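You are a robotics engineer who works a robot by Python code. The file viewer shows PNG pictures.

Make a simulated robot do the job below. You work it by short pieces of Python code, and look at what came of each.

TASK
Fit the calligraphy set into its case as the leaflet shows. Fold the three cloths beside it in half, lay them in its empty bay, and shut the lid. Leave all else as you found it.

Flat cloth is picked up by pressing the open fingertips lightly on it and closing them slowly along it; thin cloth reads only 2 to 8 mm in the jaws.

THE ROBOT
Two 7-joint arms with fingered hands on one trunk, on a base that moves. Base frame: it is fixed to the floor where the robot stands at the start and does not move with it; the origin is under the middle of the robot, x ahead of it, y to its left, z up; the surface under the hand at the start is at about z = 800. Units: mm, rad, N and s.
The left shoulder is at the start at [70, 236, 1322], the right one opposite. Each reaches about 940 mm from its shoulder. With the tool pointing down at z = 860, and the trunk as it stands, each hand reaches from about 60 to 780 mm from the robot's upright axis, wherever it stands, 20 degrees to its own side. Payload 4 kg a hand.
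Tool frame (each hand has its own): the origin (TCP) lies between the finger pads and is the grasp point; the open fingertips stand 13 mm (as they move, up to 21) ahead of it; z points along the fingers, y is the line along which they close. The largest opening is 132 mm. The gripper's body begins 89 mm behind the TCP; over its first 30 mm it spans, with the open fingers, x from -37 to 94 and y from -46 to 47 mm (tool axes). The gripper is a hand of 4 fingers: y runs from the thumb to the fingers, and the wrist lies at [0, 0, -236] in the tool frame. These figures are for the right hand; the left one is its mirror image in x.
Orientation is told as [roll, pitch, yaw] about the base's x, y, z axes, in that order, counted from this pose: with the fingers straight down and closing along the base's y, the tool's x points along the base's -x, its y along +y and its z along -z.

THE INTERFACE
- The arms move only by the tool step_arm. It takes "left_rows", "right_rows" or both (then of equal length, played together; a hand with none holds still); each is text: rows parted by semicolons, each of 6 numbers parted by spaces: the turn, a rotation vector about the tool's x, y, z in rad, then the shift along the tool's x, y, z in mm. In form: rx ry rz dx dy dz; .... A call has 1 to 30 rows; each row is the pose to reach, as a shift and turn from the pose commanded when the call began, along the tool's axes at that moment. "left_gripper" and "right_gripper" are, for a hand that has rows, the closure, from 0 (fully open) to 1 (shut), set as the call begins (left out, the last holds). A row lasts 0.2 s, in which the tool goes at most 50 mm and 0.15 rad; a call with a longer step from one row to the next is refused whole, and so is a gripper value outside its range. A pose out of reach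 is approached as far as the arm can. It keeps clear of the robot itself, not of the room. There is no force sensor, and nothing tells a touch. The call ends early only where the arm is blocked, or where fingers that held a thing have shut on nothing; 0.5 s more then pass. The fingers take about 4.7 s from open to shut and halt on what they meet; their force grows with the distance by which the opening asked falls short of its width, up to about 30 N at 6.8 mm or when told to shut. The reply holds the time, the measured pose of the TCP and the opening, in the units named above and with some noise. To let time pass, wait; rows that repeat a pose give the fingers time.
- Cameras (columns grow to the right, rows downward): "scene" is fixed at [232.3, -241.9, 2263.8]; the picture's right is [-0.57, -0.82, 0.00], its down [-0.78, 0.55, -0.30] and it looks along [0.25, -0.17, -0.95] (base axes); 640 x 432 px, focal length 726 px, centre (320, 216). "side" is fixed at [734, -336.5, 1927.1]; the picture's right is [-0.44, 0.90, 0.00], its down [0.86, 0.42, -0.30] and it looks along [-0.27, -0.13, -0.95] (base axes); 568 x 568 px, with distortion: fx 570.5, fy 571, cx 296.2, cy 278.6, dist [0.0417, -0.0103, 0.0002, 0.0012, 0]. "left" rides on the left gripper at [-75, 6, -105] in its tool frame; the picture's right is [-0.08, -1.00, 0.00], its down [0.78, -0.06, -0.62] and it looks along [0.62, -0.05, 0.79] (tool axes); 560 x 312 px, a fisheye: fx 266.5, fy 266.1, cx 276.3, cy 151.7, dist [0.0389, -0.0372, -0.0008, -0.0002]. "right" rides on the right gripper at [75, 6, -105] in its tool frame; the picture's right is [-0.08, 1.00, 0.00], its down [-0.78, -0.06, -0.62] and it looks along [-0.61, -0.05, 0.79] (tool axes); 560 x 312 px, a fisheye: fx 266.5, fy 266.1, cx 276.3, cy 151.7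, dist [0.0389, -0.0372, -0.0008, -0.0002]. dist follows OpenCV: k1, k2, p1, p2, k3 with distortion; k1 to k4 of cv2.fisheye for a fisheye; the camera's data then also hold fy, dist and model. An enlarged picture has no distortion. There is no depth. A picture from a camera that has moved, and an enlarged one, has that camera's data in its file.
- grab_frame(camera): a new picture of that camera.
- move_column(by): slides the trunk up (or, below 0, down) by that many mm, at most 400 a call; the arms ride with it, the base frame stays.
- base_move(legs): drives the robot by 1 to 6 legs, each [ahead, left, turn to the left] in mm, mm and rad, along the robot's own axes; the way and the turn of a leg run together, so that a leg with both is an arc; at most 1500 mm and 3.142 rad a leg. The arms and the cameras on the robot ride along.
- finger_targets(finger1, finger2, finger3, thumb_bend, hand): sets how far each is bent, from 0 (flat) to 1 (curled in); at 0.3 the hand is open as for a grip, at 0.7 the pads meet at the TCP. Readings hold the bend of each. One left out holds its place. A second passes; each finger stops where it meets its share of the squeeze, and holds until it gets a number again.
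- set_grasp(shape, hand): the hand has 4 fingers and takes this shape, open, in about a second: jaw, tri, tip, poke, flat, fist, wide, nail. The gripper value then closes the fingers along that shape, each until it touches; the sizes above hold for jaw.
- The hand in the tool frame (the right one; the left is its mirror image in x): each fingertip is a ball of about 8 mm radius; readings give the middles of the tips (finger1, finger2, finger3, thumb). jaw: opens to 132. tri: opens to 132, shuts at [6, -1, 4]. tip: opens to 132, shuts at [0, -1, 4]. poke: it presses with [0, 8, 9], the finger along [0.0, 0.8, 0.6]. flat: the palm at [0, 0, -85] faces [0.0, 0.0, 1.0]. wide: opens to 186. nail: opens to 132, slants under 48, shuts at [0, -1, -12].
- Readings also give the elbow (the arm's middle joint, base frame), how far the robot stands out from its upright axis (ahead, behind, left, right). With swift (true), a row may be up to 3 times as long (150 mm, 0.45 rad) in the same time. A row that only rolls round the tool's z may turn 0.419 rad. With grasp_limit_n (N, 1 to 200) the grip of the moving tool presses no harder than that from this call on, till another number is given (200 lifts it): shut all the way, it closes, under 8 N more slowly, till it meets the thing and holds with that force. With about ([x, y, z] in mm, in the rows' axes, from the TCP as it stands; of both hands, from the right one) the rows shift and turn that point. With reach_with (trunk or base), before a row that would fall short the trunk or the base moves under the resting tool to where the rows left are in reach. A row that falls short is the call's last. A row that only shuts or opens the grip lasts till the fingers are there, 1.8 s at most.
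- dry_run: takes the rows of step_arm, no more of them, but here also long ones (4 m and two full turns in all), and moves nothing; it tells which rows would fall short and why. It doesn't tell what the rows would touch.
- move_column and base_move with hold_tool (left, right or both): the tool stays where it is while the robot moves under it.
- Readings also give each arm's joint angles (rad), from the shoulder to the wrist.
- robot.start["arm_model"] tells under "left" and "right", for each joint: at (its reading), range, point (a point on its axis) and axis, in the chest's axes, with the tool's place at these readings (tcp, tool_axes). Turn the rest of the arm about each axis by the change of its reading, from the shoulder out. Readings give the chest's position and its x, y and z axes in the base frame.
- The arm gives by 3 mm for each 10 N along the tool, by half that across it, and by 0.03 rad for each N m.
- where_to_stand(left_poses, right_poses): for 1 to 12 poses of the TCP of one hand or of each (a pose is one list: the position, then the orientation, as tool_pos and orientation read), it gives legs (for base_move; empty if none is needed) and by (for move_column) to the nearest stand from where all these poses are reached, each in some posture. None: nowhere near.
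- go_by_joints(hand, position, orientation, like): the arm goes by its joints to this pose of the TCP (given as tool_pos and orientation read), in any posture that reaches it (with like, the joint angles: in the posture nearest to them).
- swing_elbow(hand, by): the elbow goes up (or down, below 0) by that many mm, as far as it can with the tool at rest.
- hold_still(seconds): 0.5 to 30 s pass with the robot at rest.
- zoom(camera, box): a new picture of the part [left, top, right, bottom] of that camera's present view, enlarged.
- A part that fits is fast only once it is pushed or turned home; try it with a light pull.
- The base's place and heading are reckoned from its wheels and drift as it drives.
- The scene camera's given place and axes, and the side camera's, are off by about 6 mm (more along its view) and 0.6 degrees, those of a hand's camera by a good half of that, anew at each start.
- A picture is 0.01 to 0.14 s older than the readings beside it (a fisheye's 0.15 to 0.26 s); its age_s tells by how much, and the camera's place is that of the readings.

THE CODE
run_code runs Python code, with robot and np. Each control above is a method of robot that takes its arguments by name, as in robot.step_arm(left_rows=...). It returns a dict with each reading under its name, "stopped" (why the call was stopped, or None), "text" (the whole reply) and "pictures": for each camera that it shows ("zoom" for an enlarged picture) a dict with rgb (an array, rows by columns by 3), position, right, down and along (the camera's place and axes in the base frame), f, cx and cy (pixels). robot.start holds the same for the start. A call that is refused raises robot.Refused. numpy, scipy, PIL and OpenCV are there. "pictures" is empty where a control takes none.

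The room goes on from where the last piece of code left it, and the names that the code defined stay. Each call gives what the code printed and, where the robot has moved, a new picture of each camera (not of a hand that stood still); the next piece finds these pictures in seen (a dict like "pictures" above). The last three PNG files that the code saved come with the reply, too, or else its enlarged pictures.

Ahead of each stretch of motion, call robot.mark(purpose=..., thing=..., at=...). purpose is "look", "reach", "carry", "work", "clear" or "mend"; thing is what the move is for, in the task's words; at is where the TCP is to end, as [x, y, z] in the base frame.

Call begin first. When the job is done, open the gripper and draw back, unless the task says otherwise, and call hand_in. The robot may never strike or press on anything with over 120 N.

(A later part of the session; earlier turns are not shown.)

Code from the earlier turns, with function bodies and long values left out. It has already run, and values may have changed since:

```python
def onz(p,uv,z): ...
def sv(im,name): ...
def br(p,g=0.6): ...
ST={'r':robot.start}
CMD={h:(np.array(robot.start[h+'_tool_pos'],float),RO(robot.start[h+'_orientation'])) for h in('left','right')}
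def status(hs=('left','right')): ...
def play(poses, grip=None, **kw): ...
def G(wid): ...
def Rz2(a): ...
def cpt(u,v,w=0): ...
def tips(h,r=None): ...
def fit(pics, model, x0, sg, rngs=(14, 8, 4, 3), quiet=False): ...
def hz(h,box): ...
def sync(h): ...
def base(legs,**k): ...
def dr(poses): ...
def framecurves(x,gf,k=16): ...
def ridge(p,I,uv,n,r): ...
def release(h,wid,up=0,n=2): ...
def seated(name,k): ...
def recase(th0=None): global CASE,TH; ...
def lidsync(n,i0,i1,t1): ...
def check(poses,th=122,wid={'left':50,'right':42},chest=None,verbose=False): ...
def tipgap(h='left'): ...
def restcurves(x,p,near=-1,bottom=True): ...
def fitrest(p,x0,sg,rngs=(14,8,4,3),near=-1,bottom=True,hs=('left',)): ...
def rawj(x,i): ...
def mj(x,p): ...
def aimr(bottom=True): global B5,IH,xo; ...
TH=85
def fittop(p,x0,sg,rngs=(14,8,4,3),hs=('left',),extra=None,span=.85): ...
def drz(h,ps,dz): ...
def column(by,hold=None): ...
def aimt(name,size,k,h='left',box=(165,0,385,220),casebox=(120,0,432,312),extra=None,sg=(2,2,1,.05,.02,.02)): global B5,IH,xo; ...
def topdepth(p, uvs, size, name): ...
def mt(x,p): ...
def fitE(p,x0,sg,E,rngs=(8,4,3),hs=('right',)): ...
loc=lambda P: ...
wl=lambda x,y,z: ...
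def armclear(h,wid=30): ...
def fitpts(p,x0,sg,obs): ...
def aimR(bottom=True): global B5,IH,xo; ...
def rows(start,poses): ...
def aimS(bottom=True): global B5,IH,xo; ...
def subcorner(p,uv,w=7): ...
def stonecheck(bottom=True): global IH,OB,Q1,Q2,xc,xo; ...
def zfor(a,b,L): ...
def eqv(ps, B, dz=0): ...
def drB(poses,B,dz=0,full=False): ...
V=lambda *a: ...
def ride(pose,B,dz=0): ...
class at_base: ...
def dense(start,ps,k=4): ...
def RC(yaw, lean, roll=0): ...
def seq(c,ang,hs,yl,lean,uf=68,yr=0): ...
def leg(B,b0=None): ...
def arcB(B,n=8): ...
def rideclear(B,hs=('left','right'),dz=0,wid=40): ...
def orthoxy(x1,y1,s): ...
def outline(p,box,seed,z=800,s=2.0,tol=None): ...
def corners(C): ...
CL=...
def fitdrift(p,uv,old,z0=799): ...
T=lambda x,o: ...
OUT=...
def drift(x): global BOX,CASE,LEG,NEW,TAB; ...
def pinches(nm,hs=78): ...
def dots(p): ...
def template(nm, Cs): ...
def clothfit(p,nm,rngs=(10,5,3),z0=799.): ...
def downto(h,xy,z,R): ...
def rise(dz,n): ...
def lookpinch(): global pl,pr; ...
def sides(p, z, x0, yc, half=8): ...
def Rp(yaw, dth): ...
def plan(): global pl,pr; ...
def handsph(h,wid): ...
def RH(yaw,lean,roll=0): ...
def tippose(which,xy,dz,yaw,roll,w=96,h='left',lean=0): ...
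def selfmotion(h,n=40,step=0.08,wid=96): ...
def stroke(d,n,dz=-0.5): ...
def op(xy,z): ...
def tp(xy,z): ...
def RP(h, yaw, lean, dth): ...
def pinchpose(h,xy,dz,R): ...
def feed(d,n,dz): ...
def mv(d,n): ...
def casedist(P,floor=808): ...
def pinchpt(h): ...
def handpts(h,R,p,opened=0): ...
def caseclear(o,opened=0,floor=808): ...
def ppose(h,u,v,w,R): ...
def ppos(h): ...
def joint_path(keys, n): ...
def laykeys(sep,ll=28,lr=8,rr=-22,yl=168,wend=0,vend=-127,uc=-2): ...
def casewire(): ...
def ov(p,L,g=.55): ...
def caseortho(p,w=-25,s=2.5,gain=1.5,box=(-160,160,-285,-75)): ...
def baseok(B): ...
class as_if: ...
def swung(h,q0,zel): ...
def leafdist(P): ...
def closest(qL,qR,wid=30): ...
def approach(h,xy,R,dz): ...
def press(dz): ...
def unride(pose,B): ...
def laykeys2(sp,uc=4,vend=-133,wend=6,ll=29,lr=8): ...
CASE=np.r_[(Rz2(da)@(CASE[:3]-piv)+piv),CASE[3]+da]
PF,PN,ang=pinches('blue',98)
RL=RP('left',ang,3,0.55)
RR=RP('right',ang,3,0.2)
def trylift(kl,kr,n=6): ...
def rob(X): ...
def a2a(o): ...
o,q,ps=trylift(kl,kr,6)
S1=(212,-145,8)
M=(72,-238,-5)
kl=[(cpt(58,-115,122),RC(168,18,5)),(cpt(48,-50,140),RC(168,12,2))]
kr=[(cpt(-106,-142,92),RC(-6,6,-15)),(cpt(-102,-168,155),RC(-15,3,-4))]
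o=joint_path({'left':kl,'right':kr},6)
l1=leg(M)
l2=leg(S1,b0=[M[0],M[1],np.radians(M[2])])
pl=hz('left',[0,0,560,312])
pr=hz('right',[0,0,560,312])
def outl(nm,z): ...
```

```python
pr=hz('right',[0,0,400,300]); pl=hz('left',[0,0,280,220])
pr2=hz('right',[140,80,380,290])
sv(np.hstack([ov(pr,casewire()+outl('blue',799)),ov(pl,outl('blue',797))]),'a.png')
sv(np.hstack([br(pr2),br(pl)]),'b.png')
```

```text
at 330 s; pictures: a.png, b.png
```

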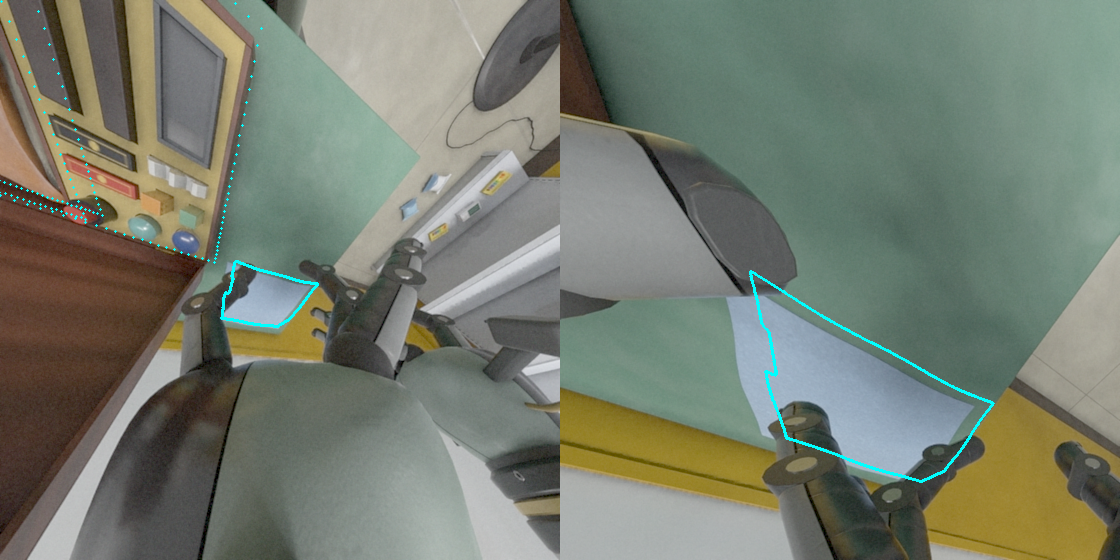

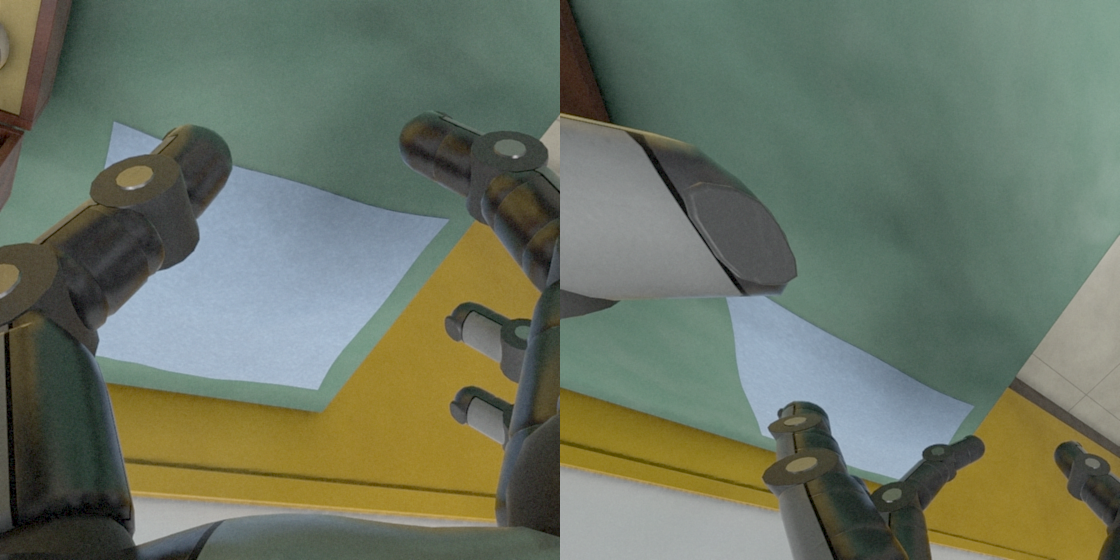

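```python
c=CL['blue']
x=fitdrift(pr2,[(113,122),(449,219),(319,389)],[c[1],c[0],c[3]])
print([onz(pr2,u,799).round(1) for u in [(113,122),(449,219),(319,389)]], onz(pl,(974-560,406),797).round(1))
# case edges
def cm(x,p):
    Q=Rz2(x[2]); f=lambda P: P@Q.T+V(x[0],x[1],0)
    return [f(np.linspace(cpt(-135,101,1),cpt(135,101,1),30)),f(np.linspace(cpt(-146,0,1),cpt(-146,95,1),12))]
prc=hz('right',[0,0,260,200])
xc=fit([prc],cm,[x[0],x[1],x[2]],[8,8,.02],rngs=(8,5,3)); print(xc[:2],np.degrees(xc[2]))
sv(np.hstack([ov(prc,cm(x[:3],prc)),ov(prc,cm(xc,prc))]),'a.png')
```

```text
drift [ 9.1 -5.4] -1.15 z 801.4 res [ 0.3 -0.1 -0.4 -0.5  0.1  0.8]
[array([583.1, -91.7, 799. ]), array([596.2, 158.6, 799. ]), array([847.1, 142.4, 799. ])] [600.2 153.4 797. ]
  edges 33 of 42 median px 0.1
[ 9.30081142 -3.51516849] -1.8229509710732787
at 330 s; pictures: a.png
```

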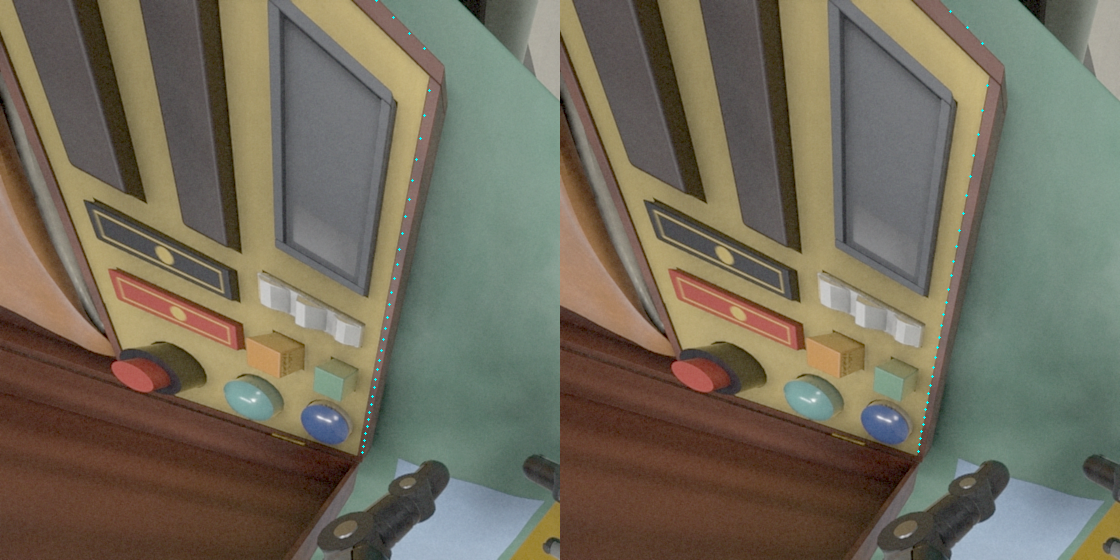

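```python
drift(x); print(CASE,CL['blue'].round())
PF,PN,ang=pinches('blue',98); print(PF,PN,ang)
RL=RP('left',ang,3,0.55); RR=RP('right',ang,3,0.2)
print(baseok((210,-150.5,np.degrees(.115))))
B0=(210,-150.5,np.degrees(.115))
for dz in(-55,-75,-90):
  with at_base(B0,dz):
    tg={'left':[(V(690,100,925),RP('left',ang+6,8,0.55)),pinchpose('left',PF,45,RL),pinchpose('left',PF,14,RL),pinchpose('left',PF,0,RL)],'right':[(V(520,15,925),RP('right',ang+8,3,0.2)),pinchpose('right',PN,45,RR),pinchpose('right',PN,14,RR),pinchpose('right',PN,0,RR)]}
    o2=joint_path(tg,12); print(dz); check(o2,TH,{'left':44,'right':44},verbose=2); a2a(o2)
  print(drB(o2,B0,dz))
```

```text
[ 4.18659458e+02 -2.14528898e+02  8.32000000e+02 -1.11265174e-01] [[ 594.  156.]
 [ 581.  -91.]
 [ 832. -107.]
 [ 845.  142.]]
blue 1 edges None -125.8
blue -1 edges 122.4 -123.9
[810.93154132  19.17079027] [615.25845236  30.49529551] -3.443711973739006
(521, 322, 48)
-55
left rows 12 ik err 0.2 lid: arm 196 (row 11) hand 134 (row 5) wall 31 elbow [ 579.  151. 1256.] q [ 1.24  0.13 -1.89  0.83 -1.04 -0.04  0.58]
 arm [244 231 222 216 209 203 198 200 208 210 201 196] 
 hand [185 169 158 148 138 134 134 143 156 161 159 159]
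right rows 12 ik err 0.2 lid: arm 23 (row 11) hand 91 (row 6) wall 203 elbow [ 596. -227. 1243.] q [ 1.18 -0.24 -1.94  1.13 -1.15 -0.28  1.55]
 arm [93 95 97 97 97 96 90 81 69 52 32 23] 
 hand [ 95  98  97  96  94  92  91  95 101 104 104 104]
arm to arm 23
35 39 67 | 32 39 68 | 32 39 68 | 33 39 69 | 39 39 70 | 47 39 70 | 43 39 65 | 38 39 65 | 37 13 17 | 26 13 17 | 24 13 17 | 23 13 17 | 
every row is in reach
-75
left rows 12 ik err 0.2 lid: arm 198 (row 6) hand 134 (row 5) wall 31 elbow [ 581.  162. 1248.] q [ 1.28  0.16 -1.87  0.91 -1.08 -0.05  0.61]
 arm [243 231 222 216 209 203 198 200 208 211 203 199] 
 hand [186 170 158 148 139 134 134 143 156 161 159 159]
right rows 12 ik err 0.3 lid: arm 20 (row 11) hand 91 (row 6) wall 203 elbow [ 603. -230. 1235.] q [ 1.22 -0.22 -1.93  1.18 -1.18 -0.27  1.6 ]
 arm [76 83 87 91 93 93 89 79 66 50 30 20] 
 hand [ 96  99  98  96  94  92  91  95 101 104 104 104]
arm to arm 25
37 39 67 | 34 39 68 | 34 39 69 | 35 39 69 | 40 39 70 | 46 39 70 | 43 39 65 | 38 39 65 | 38 13 17 | 27 13 17 | 26 13 17 | 25 13 17 | 
every row is in reach
-90
left rows 12 ik err 0.2 lid: arm 198 (row 6) hand 133 (row 6) wall 31 elbow [ 583.  169. 1242.] q [ 1.3   0.18 -1.86  0.95 -1.1  -0.05  0.63]
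 arm [243 231 222 216 210 203 198 200 208 211 205 201] 
 hand [186 170 158 149 139 134 133 142 156 161 159 159]
right rows 12 ik err 0.3 lid: arm 20 (row 11) hand 91 (row 6) wall 202 elbow [ 608. -230. 1234.] q [ 1.27 -0.22 -1.93  1.23 -1.19 -0.24  1.64]
 arm [64 75 85 91 93 94 90 80 67 50 29 20] 
 hand [ 97  99  98  96  94  92  91  95 101 104 104 104]
arm to arm 27
36 39 67 | 33 39 68 | 33 39 69 | 35 39 69 | 40 39 70 | 46 39 70 | 43 39 65 | 38 39 65 | 39 39 65 | 28 13 17 | 27 13 17 | 27 13 17 | 
every row is in reach
at 330 s; pictures: scene, side
```

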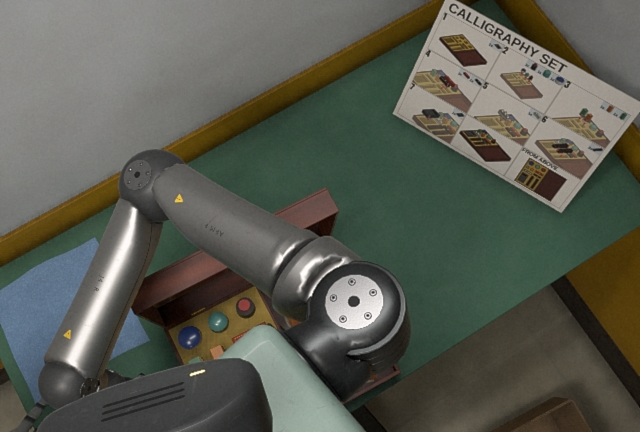

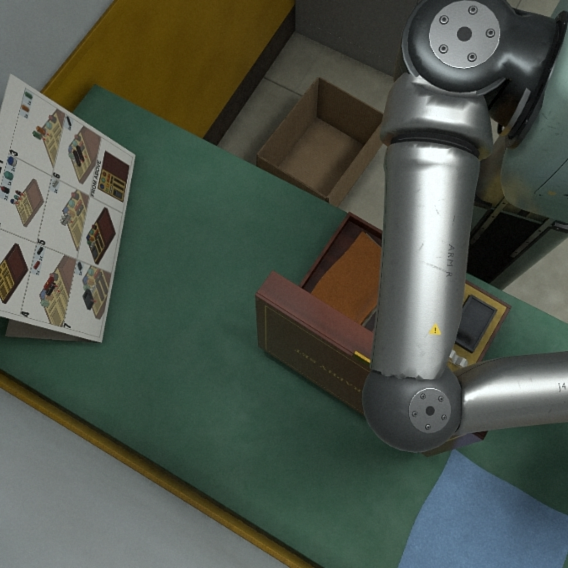

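```python
robot.mark(purpose='reach',thing='blue cloth',at=[float(PF[0]),float(PF[1]),812.])
column(-60)
tg={'left':[(V(690,100,900),RP('left',ang+8,8,0.55)),pinchpose('left',PF+V(-6,0),40,RL)],'right':[(V(535,15,905),RP('right',ang+8,3,0.2)),pinchpose('right',PN+V(-3,0),40,RR)]}
o2=joint_path(tg,10); check(o2,TH,{'left':44,'right':44},verbose=2); a2a(o2); dr(o2)
play(o2); status(); print('arm-lid',armclear('right',44))
fl,il=clothfit(hz('left',[40,0,520,312]),'blue',z0=797); fr_,ir=clothfit(hz('right',[40,0,520,312]),'blue',z0=799)
print(fl(PF),fr_(PN)); sv(np.hstack([il,ir]),'a.png')
```

```text
column None [215.4, -146.3, 1373.1]
left rows 10 ik err 0.0 lid: arm 196 (row 6) hand 133 (row 5) wall 37 elbow [ 581.  177. 1278.] q [ 1.32  0.21 -1.85  1.02 -1.12 -0.07  0.66]
 arm [242 229 219 212 204 198 196 198 203 206] 
 hand [184 169 157 146 137 133 134 141 149 155]
right rows 10 ik err 0.2 lid: arm 48 (row 9) hand 88 (row 4) wall 204 elbow [ 607. -235. 1260.] q [ 1.25 -0.21 -1.87  1.24 -1.25 -0.27  1.64]
 arm [88 89 88 85 81 77 68 59 52 48] 
 hand [ 93  93  90  89  88  88  91  97 101 103]
arm to arm 22
34 39 67 | 28 39 68 | 23 39 68 | 22 39 69 | 27 39 70 | 34 39 70 | 33 39 65 | 31 39 65 | 35 39 65 | 27 13 17 | 
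every row is in reach
left [803.6  15.2 852.5] [  0.8   3.1 176.1] w 42.6 err [-1.1 -4.   0.4] [-0.3 -0.1 -0.5] elbow [579.1, 179.9, 1279.1] q [1.312, 0.236, -1.822, 1.061, -1.126, -0.098, 0.66]
right [612.6  28.6 851.6] [ 0.4 -2.6 -3.9] w 40.3 err [ 0.6 -1.9 -1.5] [ 0.2  0.4 -0.4] elbow [610.1, -234.1, 1273.0] q [1.297, -0.229, -1.946, 1.267, -1.194, -0.215, 1.693]
t 334.1 chest [217.4, -147.3, 1374.1] base [209.9, -150.7, 0.115] stopped None
arm-lid 55.73361124528468
blue n 58 shift [ 4.5 -5. ] deg -0.77 z 798.2 rms 0.36
blue n 51 shift [ 1.1 -0.3] deg -0.36 z 799.9 rms 0.32
[815.29910935  12.82600967 798.17273138] [616.44108694  30.86099068 799.91736853]
at 334 s; pictures: scene, right, left, side, a.png
```

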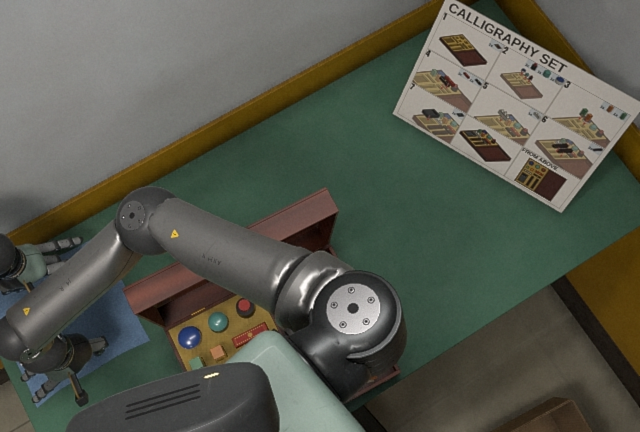

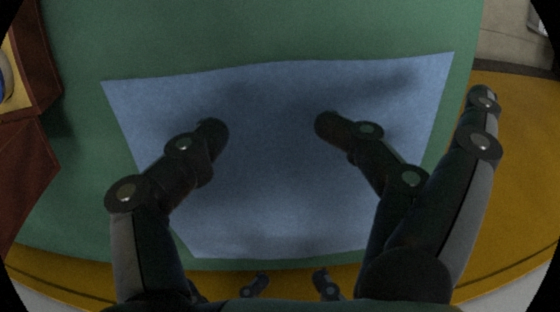

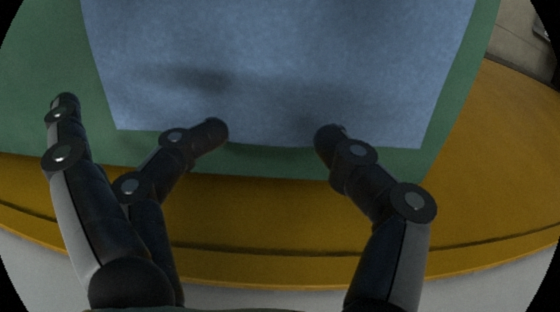

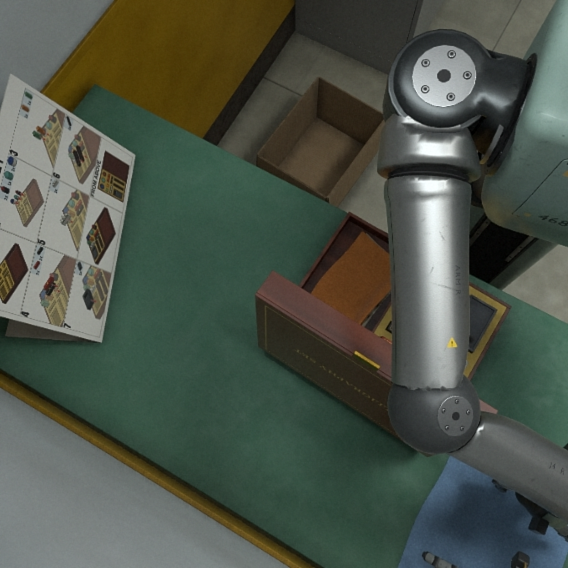

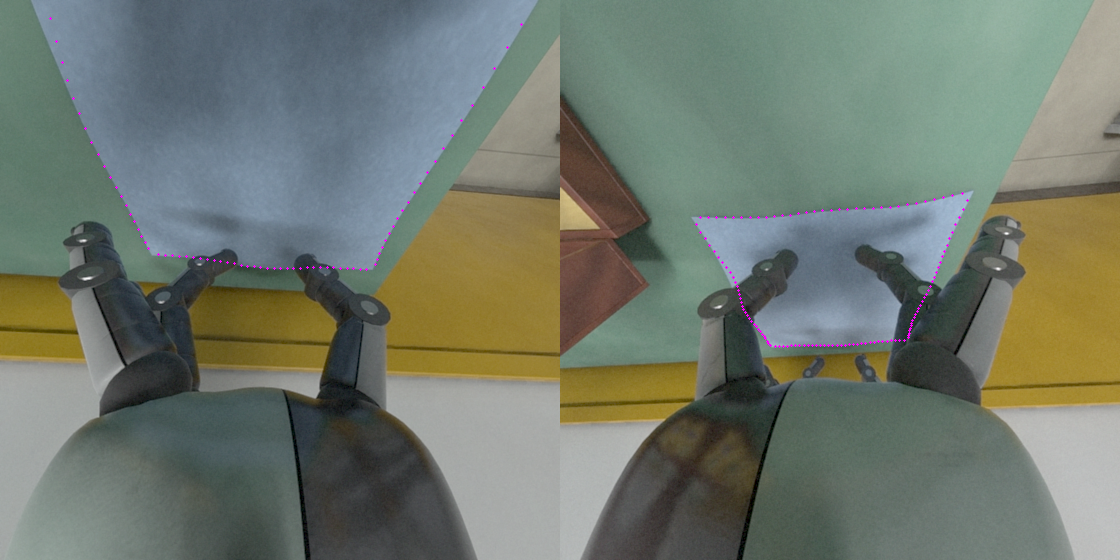

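```python
XL=fl(PF)[:2]; XR=fr_(PN)[:2]
sync('left'); sync('right')
o={h:dense(CMD[h],[pinchpose(h,xy,12,R)],3)+[pinchpose(h,xy,z,R) for z in(5,2,0.5)] for h,xy,R in(('left',XL,RL),('right',XR,RR))}
check(o,TH,{'left':44,'right':44},verbose=2)
robot.mark(purpose='reach',thing='blue cloth',at=[float(XL[0]),float(XL[1]),812.])
play(o); status(); print('arm-lid',armclear('right',44))
for h in CMD: print(h,tips(h)[[1,3]].round(1))
lookpinch()
```

```text
left rows 6 ik err 0.3 lid: arm 193 (row 5) hand 155 (row 0) wall 27 elbow [ 581.  143. 1253.] q [ 1.24  0.12 -1.87  0.81 -1.06 -0.04  0.57]
 arm [204 201 197 195 194 193] 
 hand [155 158 161 161 161 161]
right rows 6 ik err 0.2 lid: arm 30 (row 5) hand 102 (row 0) wall 222 elbow [ 599. -222. 1253.] q [ 1.23 -0.26 -2.01  1.14 -1.12 -0.21  1.61]
 arm [49 43 37 33 31 30] 
 hand [102 103 104 104 104 104]
arm to arm 22
left [814.9  13.1 812.3] [  0.8   3.2 176.2] w 42.9 err [-0.1  0.2 -0.3] [-0.3 -0.2 -0.4] elbow [577.9, 148.8, 1255.1] q [1.244, 0.143, -1.857, 0.855, -1.054, -0.056, 0.569]
right [615.8  31.1 814.2] [ 0.4 -2.7 -3.9] w 41.6 err [-0.4  0.2  0.6] [ 0.2  0.3 -0.4] elbow [598.1, -225.9, 1252.1] q [1.227, -0.258, -1.997, 1.147, -1.127, -0.222, 1.618]
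t 335.7 chest [217.2, -147.3, 1374.1] base [209.9, -150.7, 0.115] stopped None
arm-lid 29.530333156958335
left [[813.1 -15.8 807.5]
 [817.2  44.2 807.6]]
right [[618.6  61.1 808.5]
 [614.    2.4 809.5]]
left [814.9  13.1 812.3] [  0.8   3.2 176.2] w 42.9 err [-0.1  0.2 -0.3] [-0.3 -0.2 -0.4] elbow [577.9, 148.8, 1255.1] q [1.244, 0.143, -1.857, 0.855, -1.054, -0.056, 0.569]
right [615.8  31.1 814.2] [ 0.4 -2.7 -3.9] w 41.6 err [-0.4  0.2  0.6] [ 0.2  0.3 -0.4] elbow [598.1, -225.9, 1252.1] q [1.227, -0.258, -1.997, 1.147, -1.127, -0.222, 1.618]
t 335.7 chest [217.2, -147.3, 1374.1] base [209.9, -150.7, 0.115] stopped None
[[-23.2, 102.2, -11.5], [-0.1, 28.9, 5.2], [23.2, 102.2, -11.0], [0.0, -31.3, 4.3]] [[23.4, 101.9, -11.3], [-0.5, 30.1, 5.9], [-23.3, 102.9, -11.2], [0.1, -28.8, 4.5]]
at 336 s; pictures: scene, right, left, side, a.png
```

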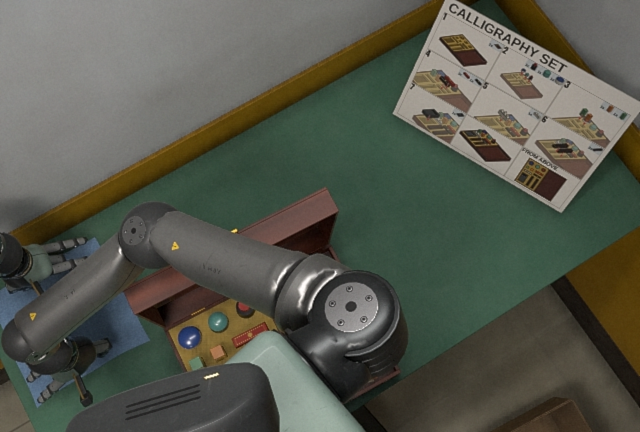

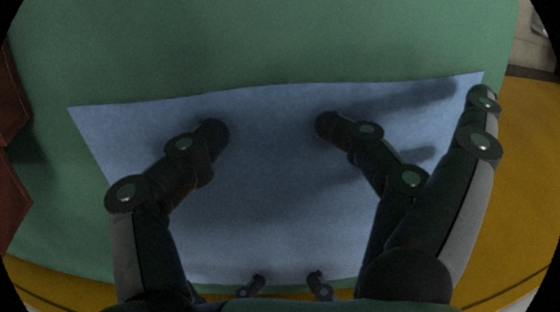

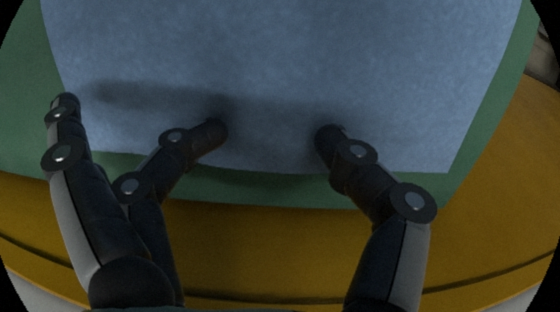

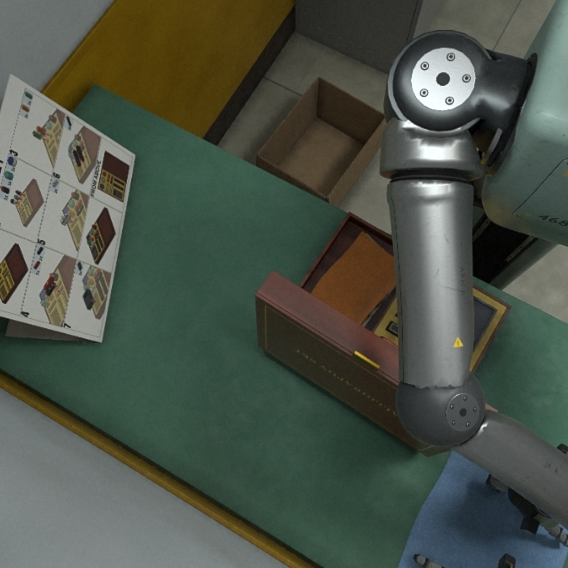

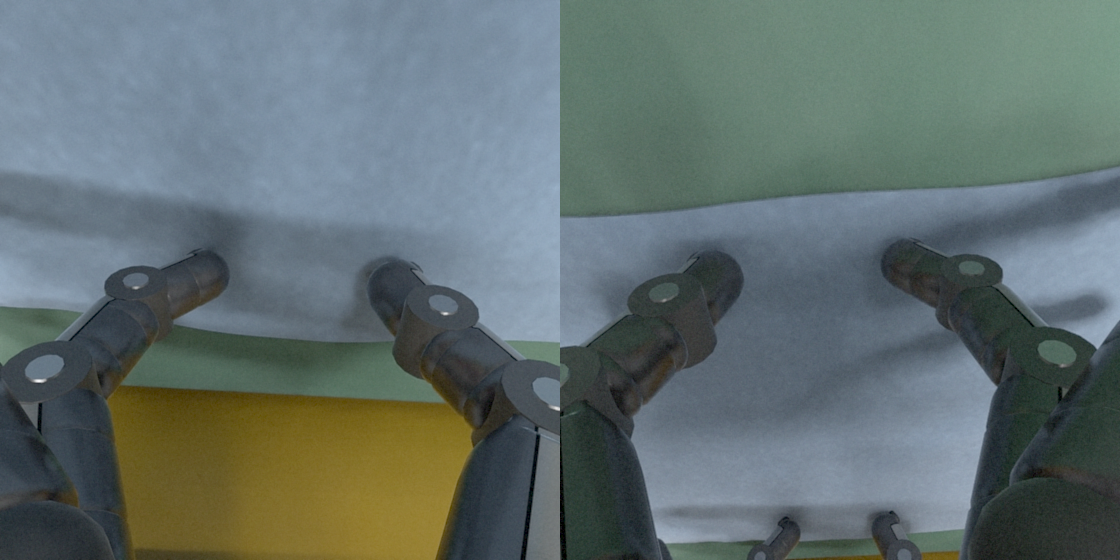

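```python
robot.mark(purpose='work',thing='blue cloth',at=[float(XL[0]),float(XL[1]),811.])
press({'left':1.6,'right':1.8}); status()
for h in CMD: print(h,tips(h)[[1,3]].round(1),ST['r'][h+'_fingertips'])
```

```text
give {'left': np.float64(1.4), 'right': np.float64(1.1)} {'left': array([0.2, 0.2, 1.1]), 'right': array([-0.2,  0.1,  1.7])} {'left': array([  0.8 ,   3.21, 176.18]), 'right': array([ 0.46, -2.69, -3.9 ])}
left [815.2  13.1 812.1] [  0.8   3.2 176.2] w 43.2 err [0.2 0.2 1.1] [-0.3 -0.2 -0.4] elbow [578.1, 147.0, 1254.2] q [1.244, 0.138, -1.859, 0.845, -1.054, -0.052, 0.565]
right [616.   31.  813.5] [ 0.5 -2.7 -3.9] w 44.7 err [-0.2  0.1  1.7] [ 0.3  0.3 -0.4] elbow [597.0, -225.0, 1251.1] q [1.225, -0.26, -1.998, 1.141, -1.126, -0.22, 1.614]
t 336.1 chest [216.6, -147.5, 1374.0] base [209.9, -150.7, 0.115] stopped None
left [[813.4 -15.8 807.3]
 [817.5  44.2 807.4]] [[-23.2, 102.2, -11.5], [-0.1, 28.9, 5.2], [23.2, 102.2, -11.0], [0.0, -31.3, 4.3]]
right [[6.180e+02 6.090e+01 8.087e+02]
 [6.139e+02 7.000e-01 8.105e+02]] [[23.4, 101.9, -11.3], [0.3, 29.9, 5.0], [-23.3, 102.9, -11.2], [0.2, -30.4, 2.8]]
at 336 s; pictures: scene, right, side
```

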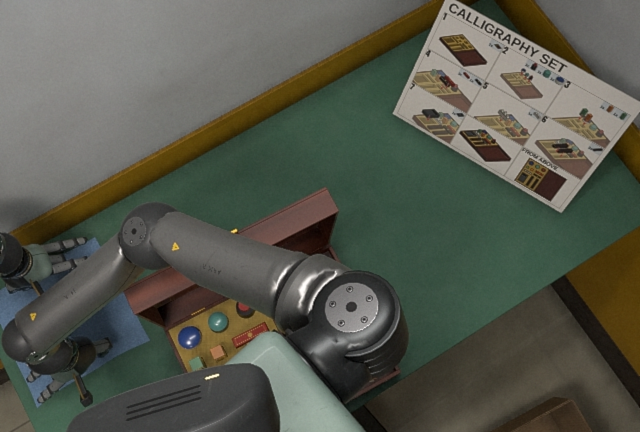

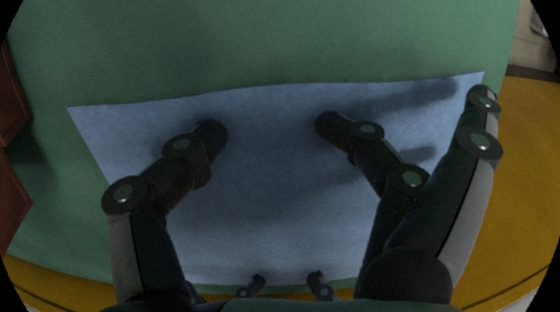

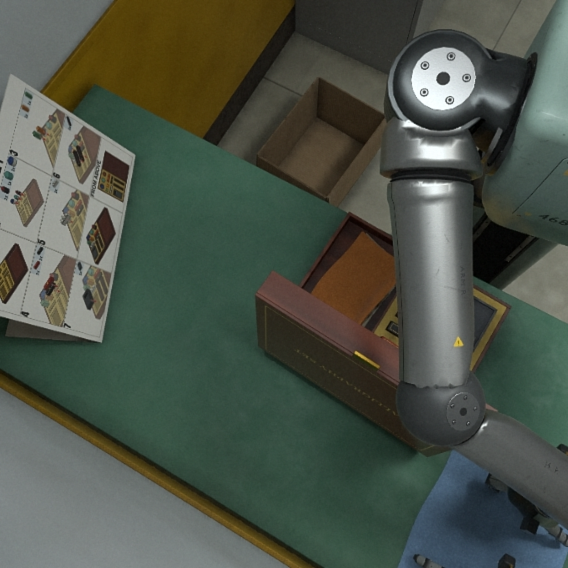

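```python
play(feed({'left':15,'right':11},9,{'left':0.2,'right':0.7}),{'left':1.0,'right':1.0},grasp_limit_n=15)
lookpinch()
```

```text
left [ 8.153e+02 -1.000e-01  8.134e+02] [  0.4   3.2 176.2] w 0.0 err [1.2 2.  2.2] [ 0.1 -0.2 -0.4] elbow [580.0, 137.1, 1252.9] q [1.244, 0.108, -1.855, 0.829, -1.066, -0.063, 0.581]
right [616.5  42.3 813.9] [ 0.3 -2.7 -3.9] w 27.3 err [-0.3  0.5  1.4] [ 0.1  0.3 -0.4] elbow [590.1, -216.0, 1245.7] q [1.204, -0.29, -1.969, 1.08, -1.148, -0.229, 1.581]
t 338.3 chest [216.4, -147.3, 1373.0] base [209.9, -150.7, 0.115] stopped None
[[-23.2, 102.2, -11.5], [-0.7, 7.1, 6.0], [23.2, 102.2, -11.0], [0.3, -11.7, 4.7]] [[23.4, 101.9, -11.3], [1.0, 10.6, 6.5], [-23.3, 102.9, -11.2], [-0.4, -36.4, 3.8]]
at 338 s; pictures: scene, right, left, side, a.png
```

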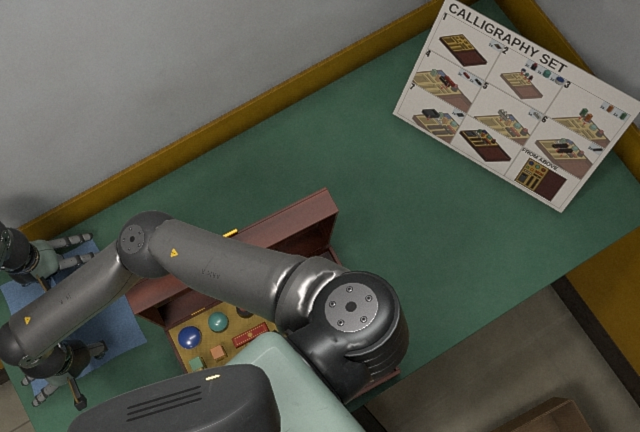

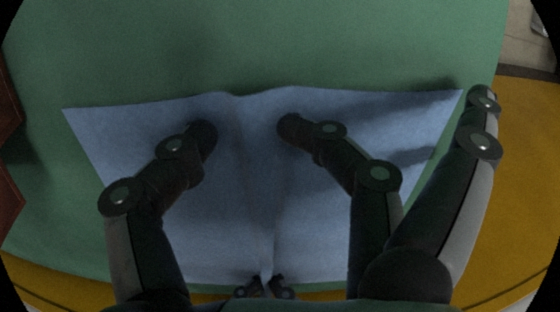

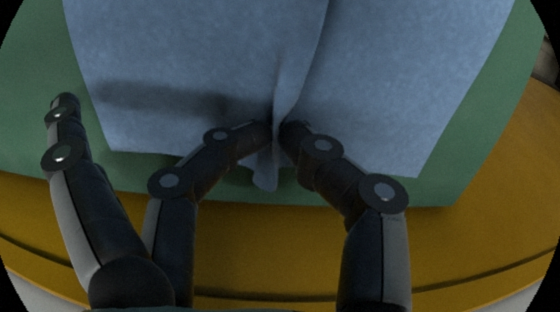

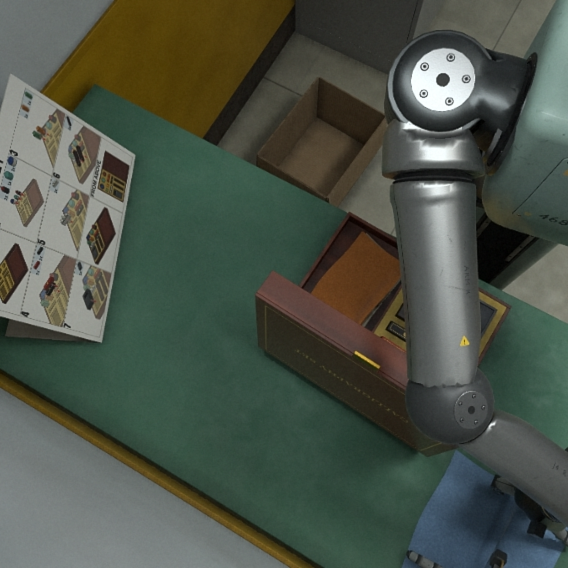

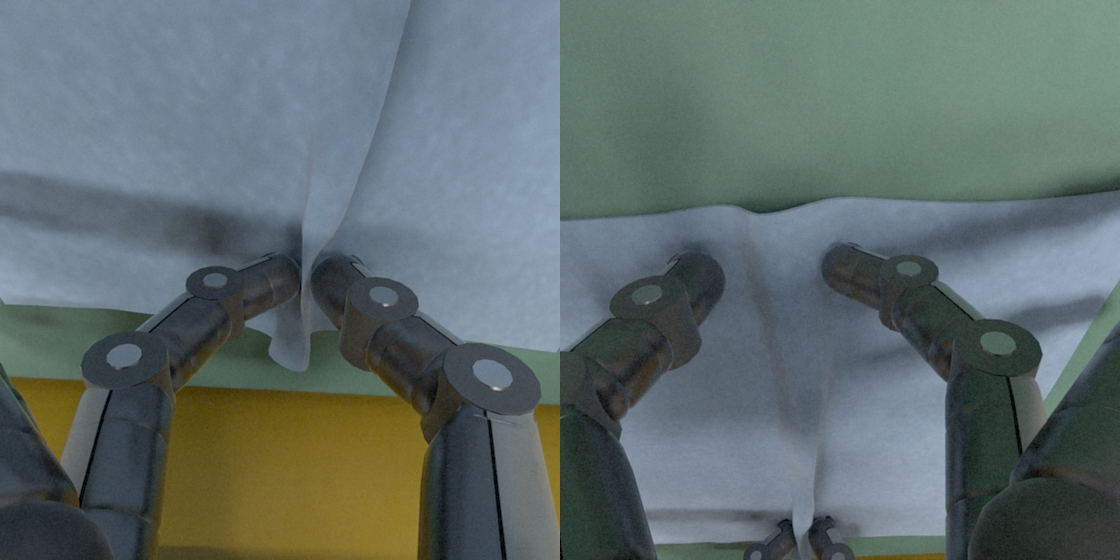

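```python
play(feed({'right':5},6,{'right':0.6}))
lookpinch()
```

```text
left [8.154e+02 2.000e-01 8.138e+02] [  0.4   3.2 176.3] w 0.0 err [1.3 2.3 2.6] [ 0.1 -0.2 -0.2] elbow [580.0, 137.1, 1252.9] q [1.244, 0.108, -1.855, 0.831, -1.068, -0.063, 0.581]
right [616.8  47.4 814.1] [ 0.2 -2.7 -4.2] w 9.1 err [-0.3  0.6  1. ] [-0.   0.3 -0.7] elbow [587.1, -210.9, 1246.0] q [1.201, -0.307, -1.969, 1.052, -1.15, -0.222, 1.576]
t 340.1 chest [216.3, -147.2, 1373.0] base [209.9, -150.7, 0.115] stopped None
[[-23.5, 78.4, 3.2], [-0.2, 6.2, 5.9], [23.0, 81.2, 1.5], [0.5, -10.7, 4.7]] [[22.9, 78.5, 2.7], [0.2, -8.4, 1.1], [-23.1, 84.3, 1.8], [-0.2, -24.9, 3.3]]
at 340 s; pictures: scene, right, side, a.png
```

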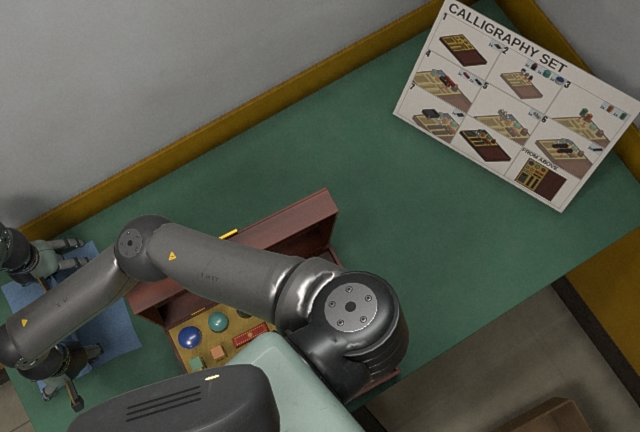

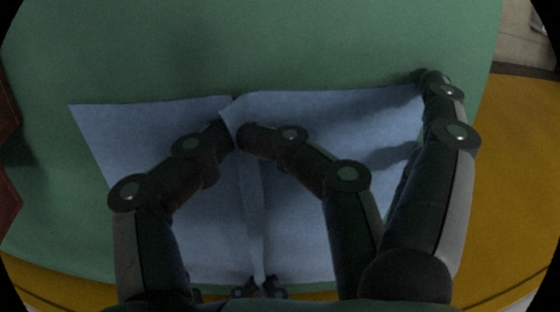

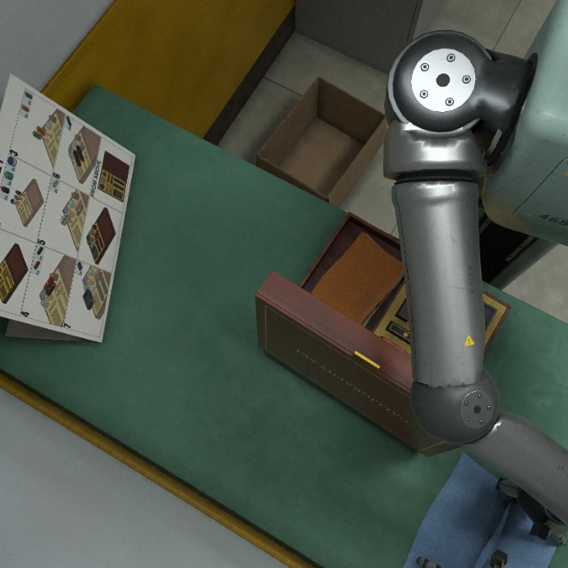

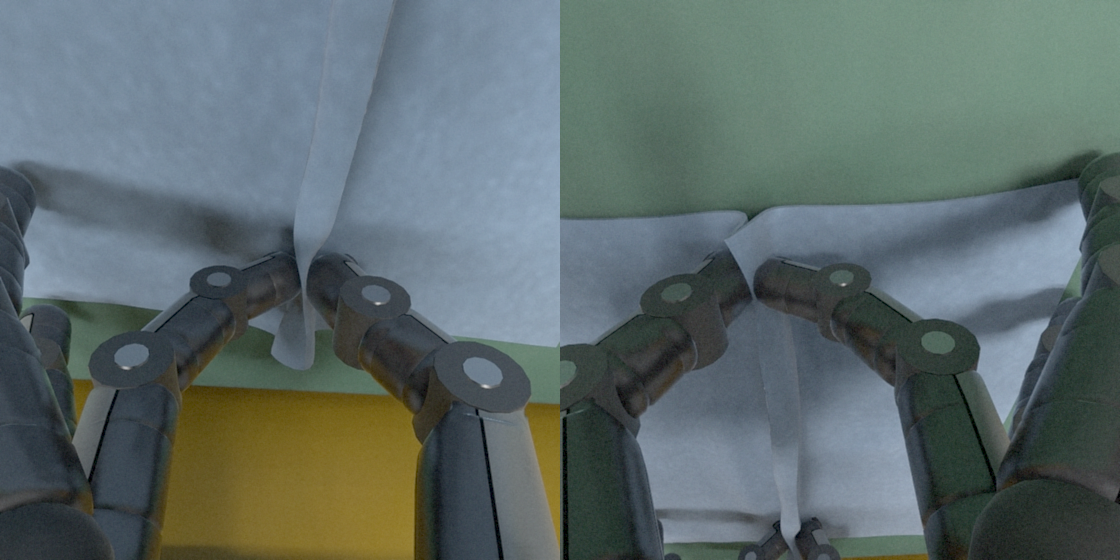

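```python
robot.mark(purpose='work',thing='blue cloth (fold in half)',at=[815.,5.,832.])
play(mv({'left':(-1,1,19),'right':(0.5,-3,18)},5))
lookpinch()
```

```text
left [813.5  -0.9 830.3] [  0.8   3.2 176.2] w 0.0 err [0.4 0.2 0.1] [-0.3 -0.2 -0.3] elbow [580.9, 150.0, 1262.9] q [1.271, 0.147, -1.829, 0.913, -1.096, -0.08, 0.611]
right [617.4  43.7 831. ] [ 0.3 -2.7 -4.2] w 8.8 err [-0.2 -0.1 -0.1] [ 0.1  0.3 -0.7] elbow [595.1, -219.0, 1253.9] q [1.23, -0.279, -1.936, 1.122, -1.185, -0.232, 1.609]
t 341.6 chest [217.4, -147.3, 1373.3] base [209.9, -150.7, 0.115] stopped None
[[-23.2, 78.0, 3.8], [-0.2, 6.2, 5.9], [22.5, 77.8, 3.9], [0.5, -10.7, 4.7]] [[23.8, 77.5, 3.5], [0.2, -8.4, 1.1], [-23.1, 84.3, 1.8], [-0.2, -24.9, 3.3]]
at 342 s; pictures: scene, right, left, side, a.png
```

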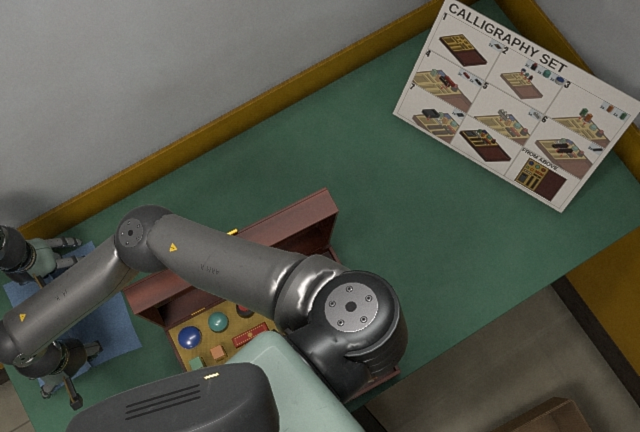

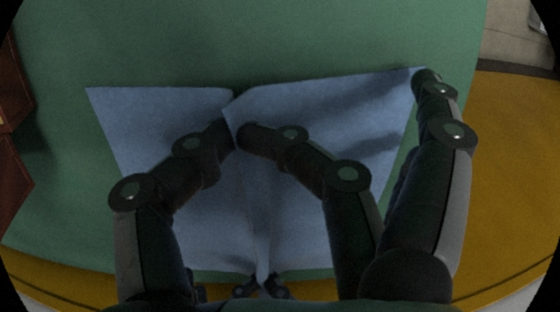

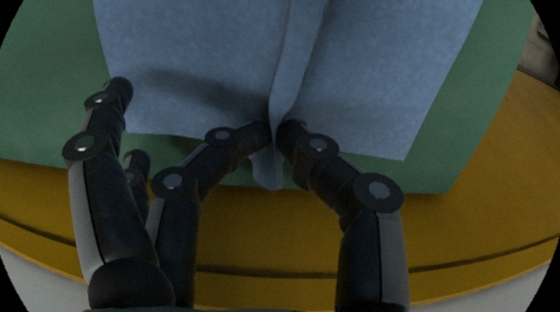

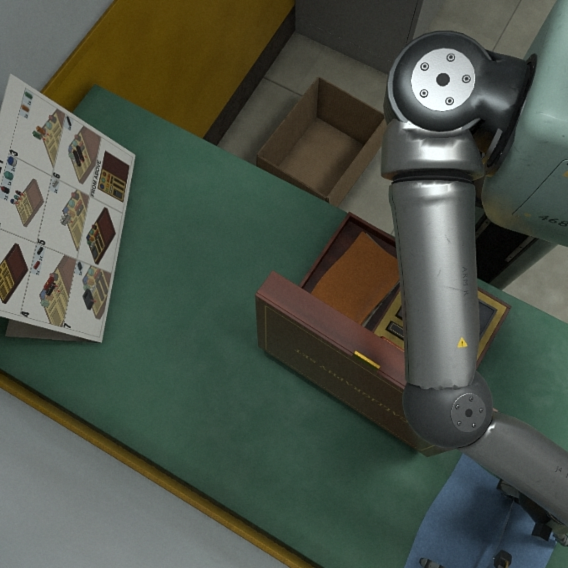

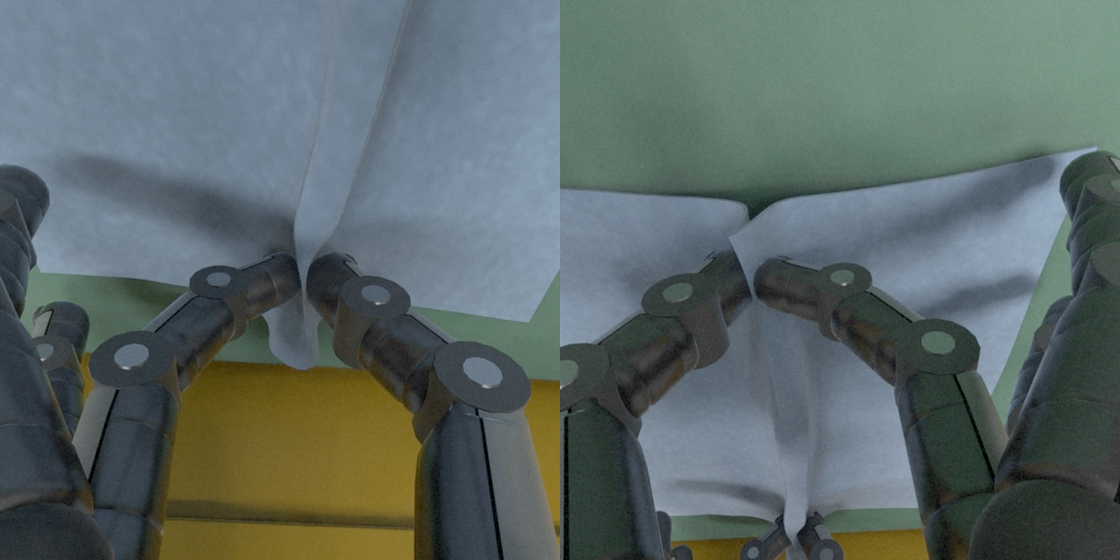

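```python
sync('left'); sync('right')
print(ppos('left'),ppos('right')); sp=np.linalg.norm(ppos('left')-ppos('right')); print(sp)
def pp(h,X,R): return (np.array(X,float)-R@pinchpt(h),R)
def pair(c,z,yaw,Rl,Rr,s=None):
    s=(sp-2) if s is None else s; d=V(np.cos(np.radians(yaw)),np.sin(np.radians(yaw)),0); c=V(c[0],c[1],z)
    return pp('left',c+d*s/2,Rl),pp('right',c-d*s/2,Rr)
def keys(L): return {'left':[a for a,b in L],'right':[b for a,b in L]}
c0=(ppos('left')+ppos('right'))/2; yaw0=np.degrees(np.arctan2(*(ppos('left')-ppos('right'))[[1,0]])); print(c0,yaw0)
K=keys([pair(c0[:2]+V(-3,0),880,yaw0,RP('left',ang,6,0),RP('right',ang,3,0)),
        pair(c0[:2]+V(-20,4),930,yaw0+1,RP('left',ang-2,12,0),RP('right',ang,4,0)),
        pair(c0[:2]+V(-70,15),948,-6,RP('left',ang-5,20,0),RP('right',-6,5,0)),
        pair(c0[:2]+V(-125,25),950,-6,RC(174,24),RC(0,6,-5))])
oL=joint_path(K,14); check(oL,TH,{'left':4,'right':4},verbose=2); a2a(oL); dr(oL)
for B in [(40,-282,-10),(40,-282,-20),(40,-282,-30),(10,-282,-20),(44,-282,-40)]:
    k=laykeys2(sp-2,4,-137,14)
    print(B,baseok(B),drB(k,B,60))
```

```text
[814.05960983   1.26932333 824.99378919] [616.51830306  27.08073303 828.74498871]
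199.2557859890745
[715.28895645  14.17502818 826.86938895] -7.444284689705634
left rows 14 ik err 0.3 lid: arm 135 (row 13) hand 63 (row 13) wall 28 elbow [ 520.  317. 1314.] q [ 1.4   0.67 -1.8   2.09 -1.14 -0.67  0.98]
 arm [192 197 192 188 181 173 165 154 145 140 137 135 135 135] 
 hand [156 157 156 155 152 146 137 124 107  92  80  69  64  63]
right rows 14 ik err 0.3 lid: arm 47 (row 0) hand 126 (row 3) wall 213 elbow [ 602. -195. 1308.] q [ 1.38 -0.33 -1.78  1.66 -1.43 -0.33  2.22]
 arm [ 47  58  69  81  94 106 114 119 122 128 129 128 127 126] 
 hand [126 126 126 126 126 126 126 127 131 137 143 146 148 150]
arm to arm 11
11 13 17 | 11 13 17 | 11 13 17 | 11 13 17 | 13 13 17 | 16 14 17 | 17 14 17 | 19 14 17 | 19 15 17 | 21 15 17 | 24 15 17 | 30 15 17 | 31 17 16 | 32 17 16 | 
every row is in reach
(40, -282, -10) (337, 510, 216) every row is in reach
(40, -282, -20) (337, 510, 197) every row is in reach
(40, -282, -30) (337, 510, 177) every row is in reach
(10, -282, -20) (332, 526, 227) every row is in reach
(44, -282, -40) (338, 508, 155) every row is in reach
at 342 s; pictures: scene, side
```

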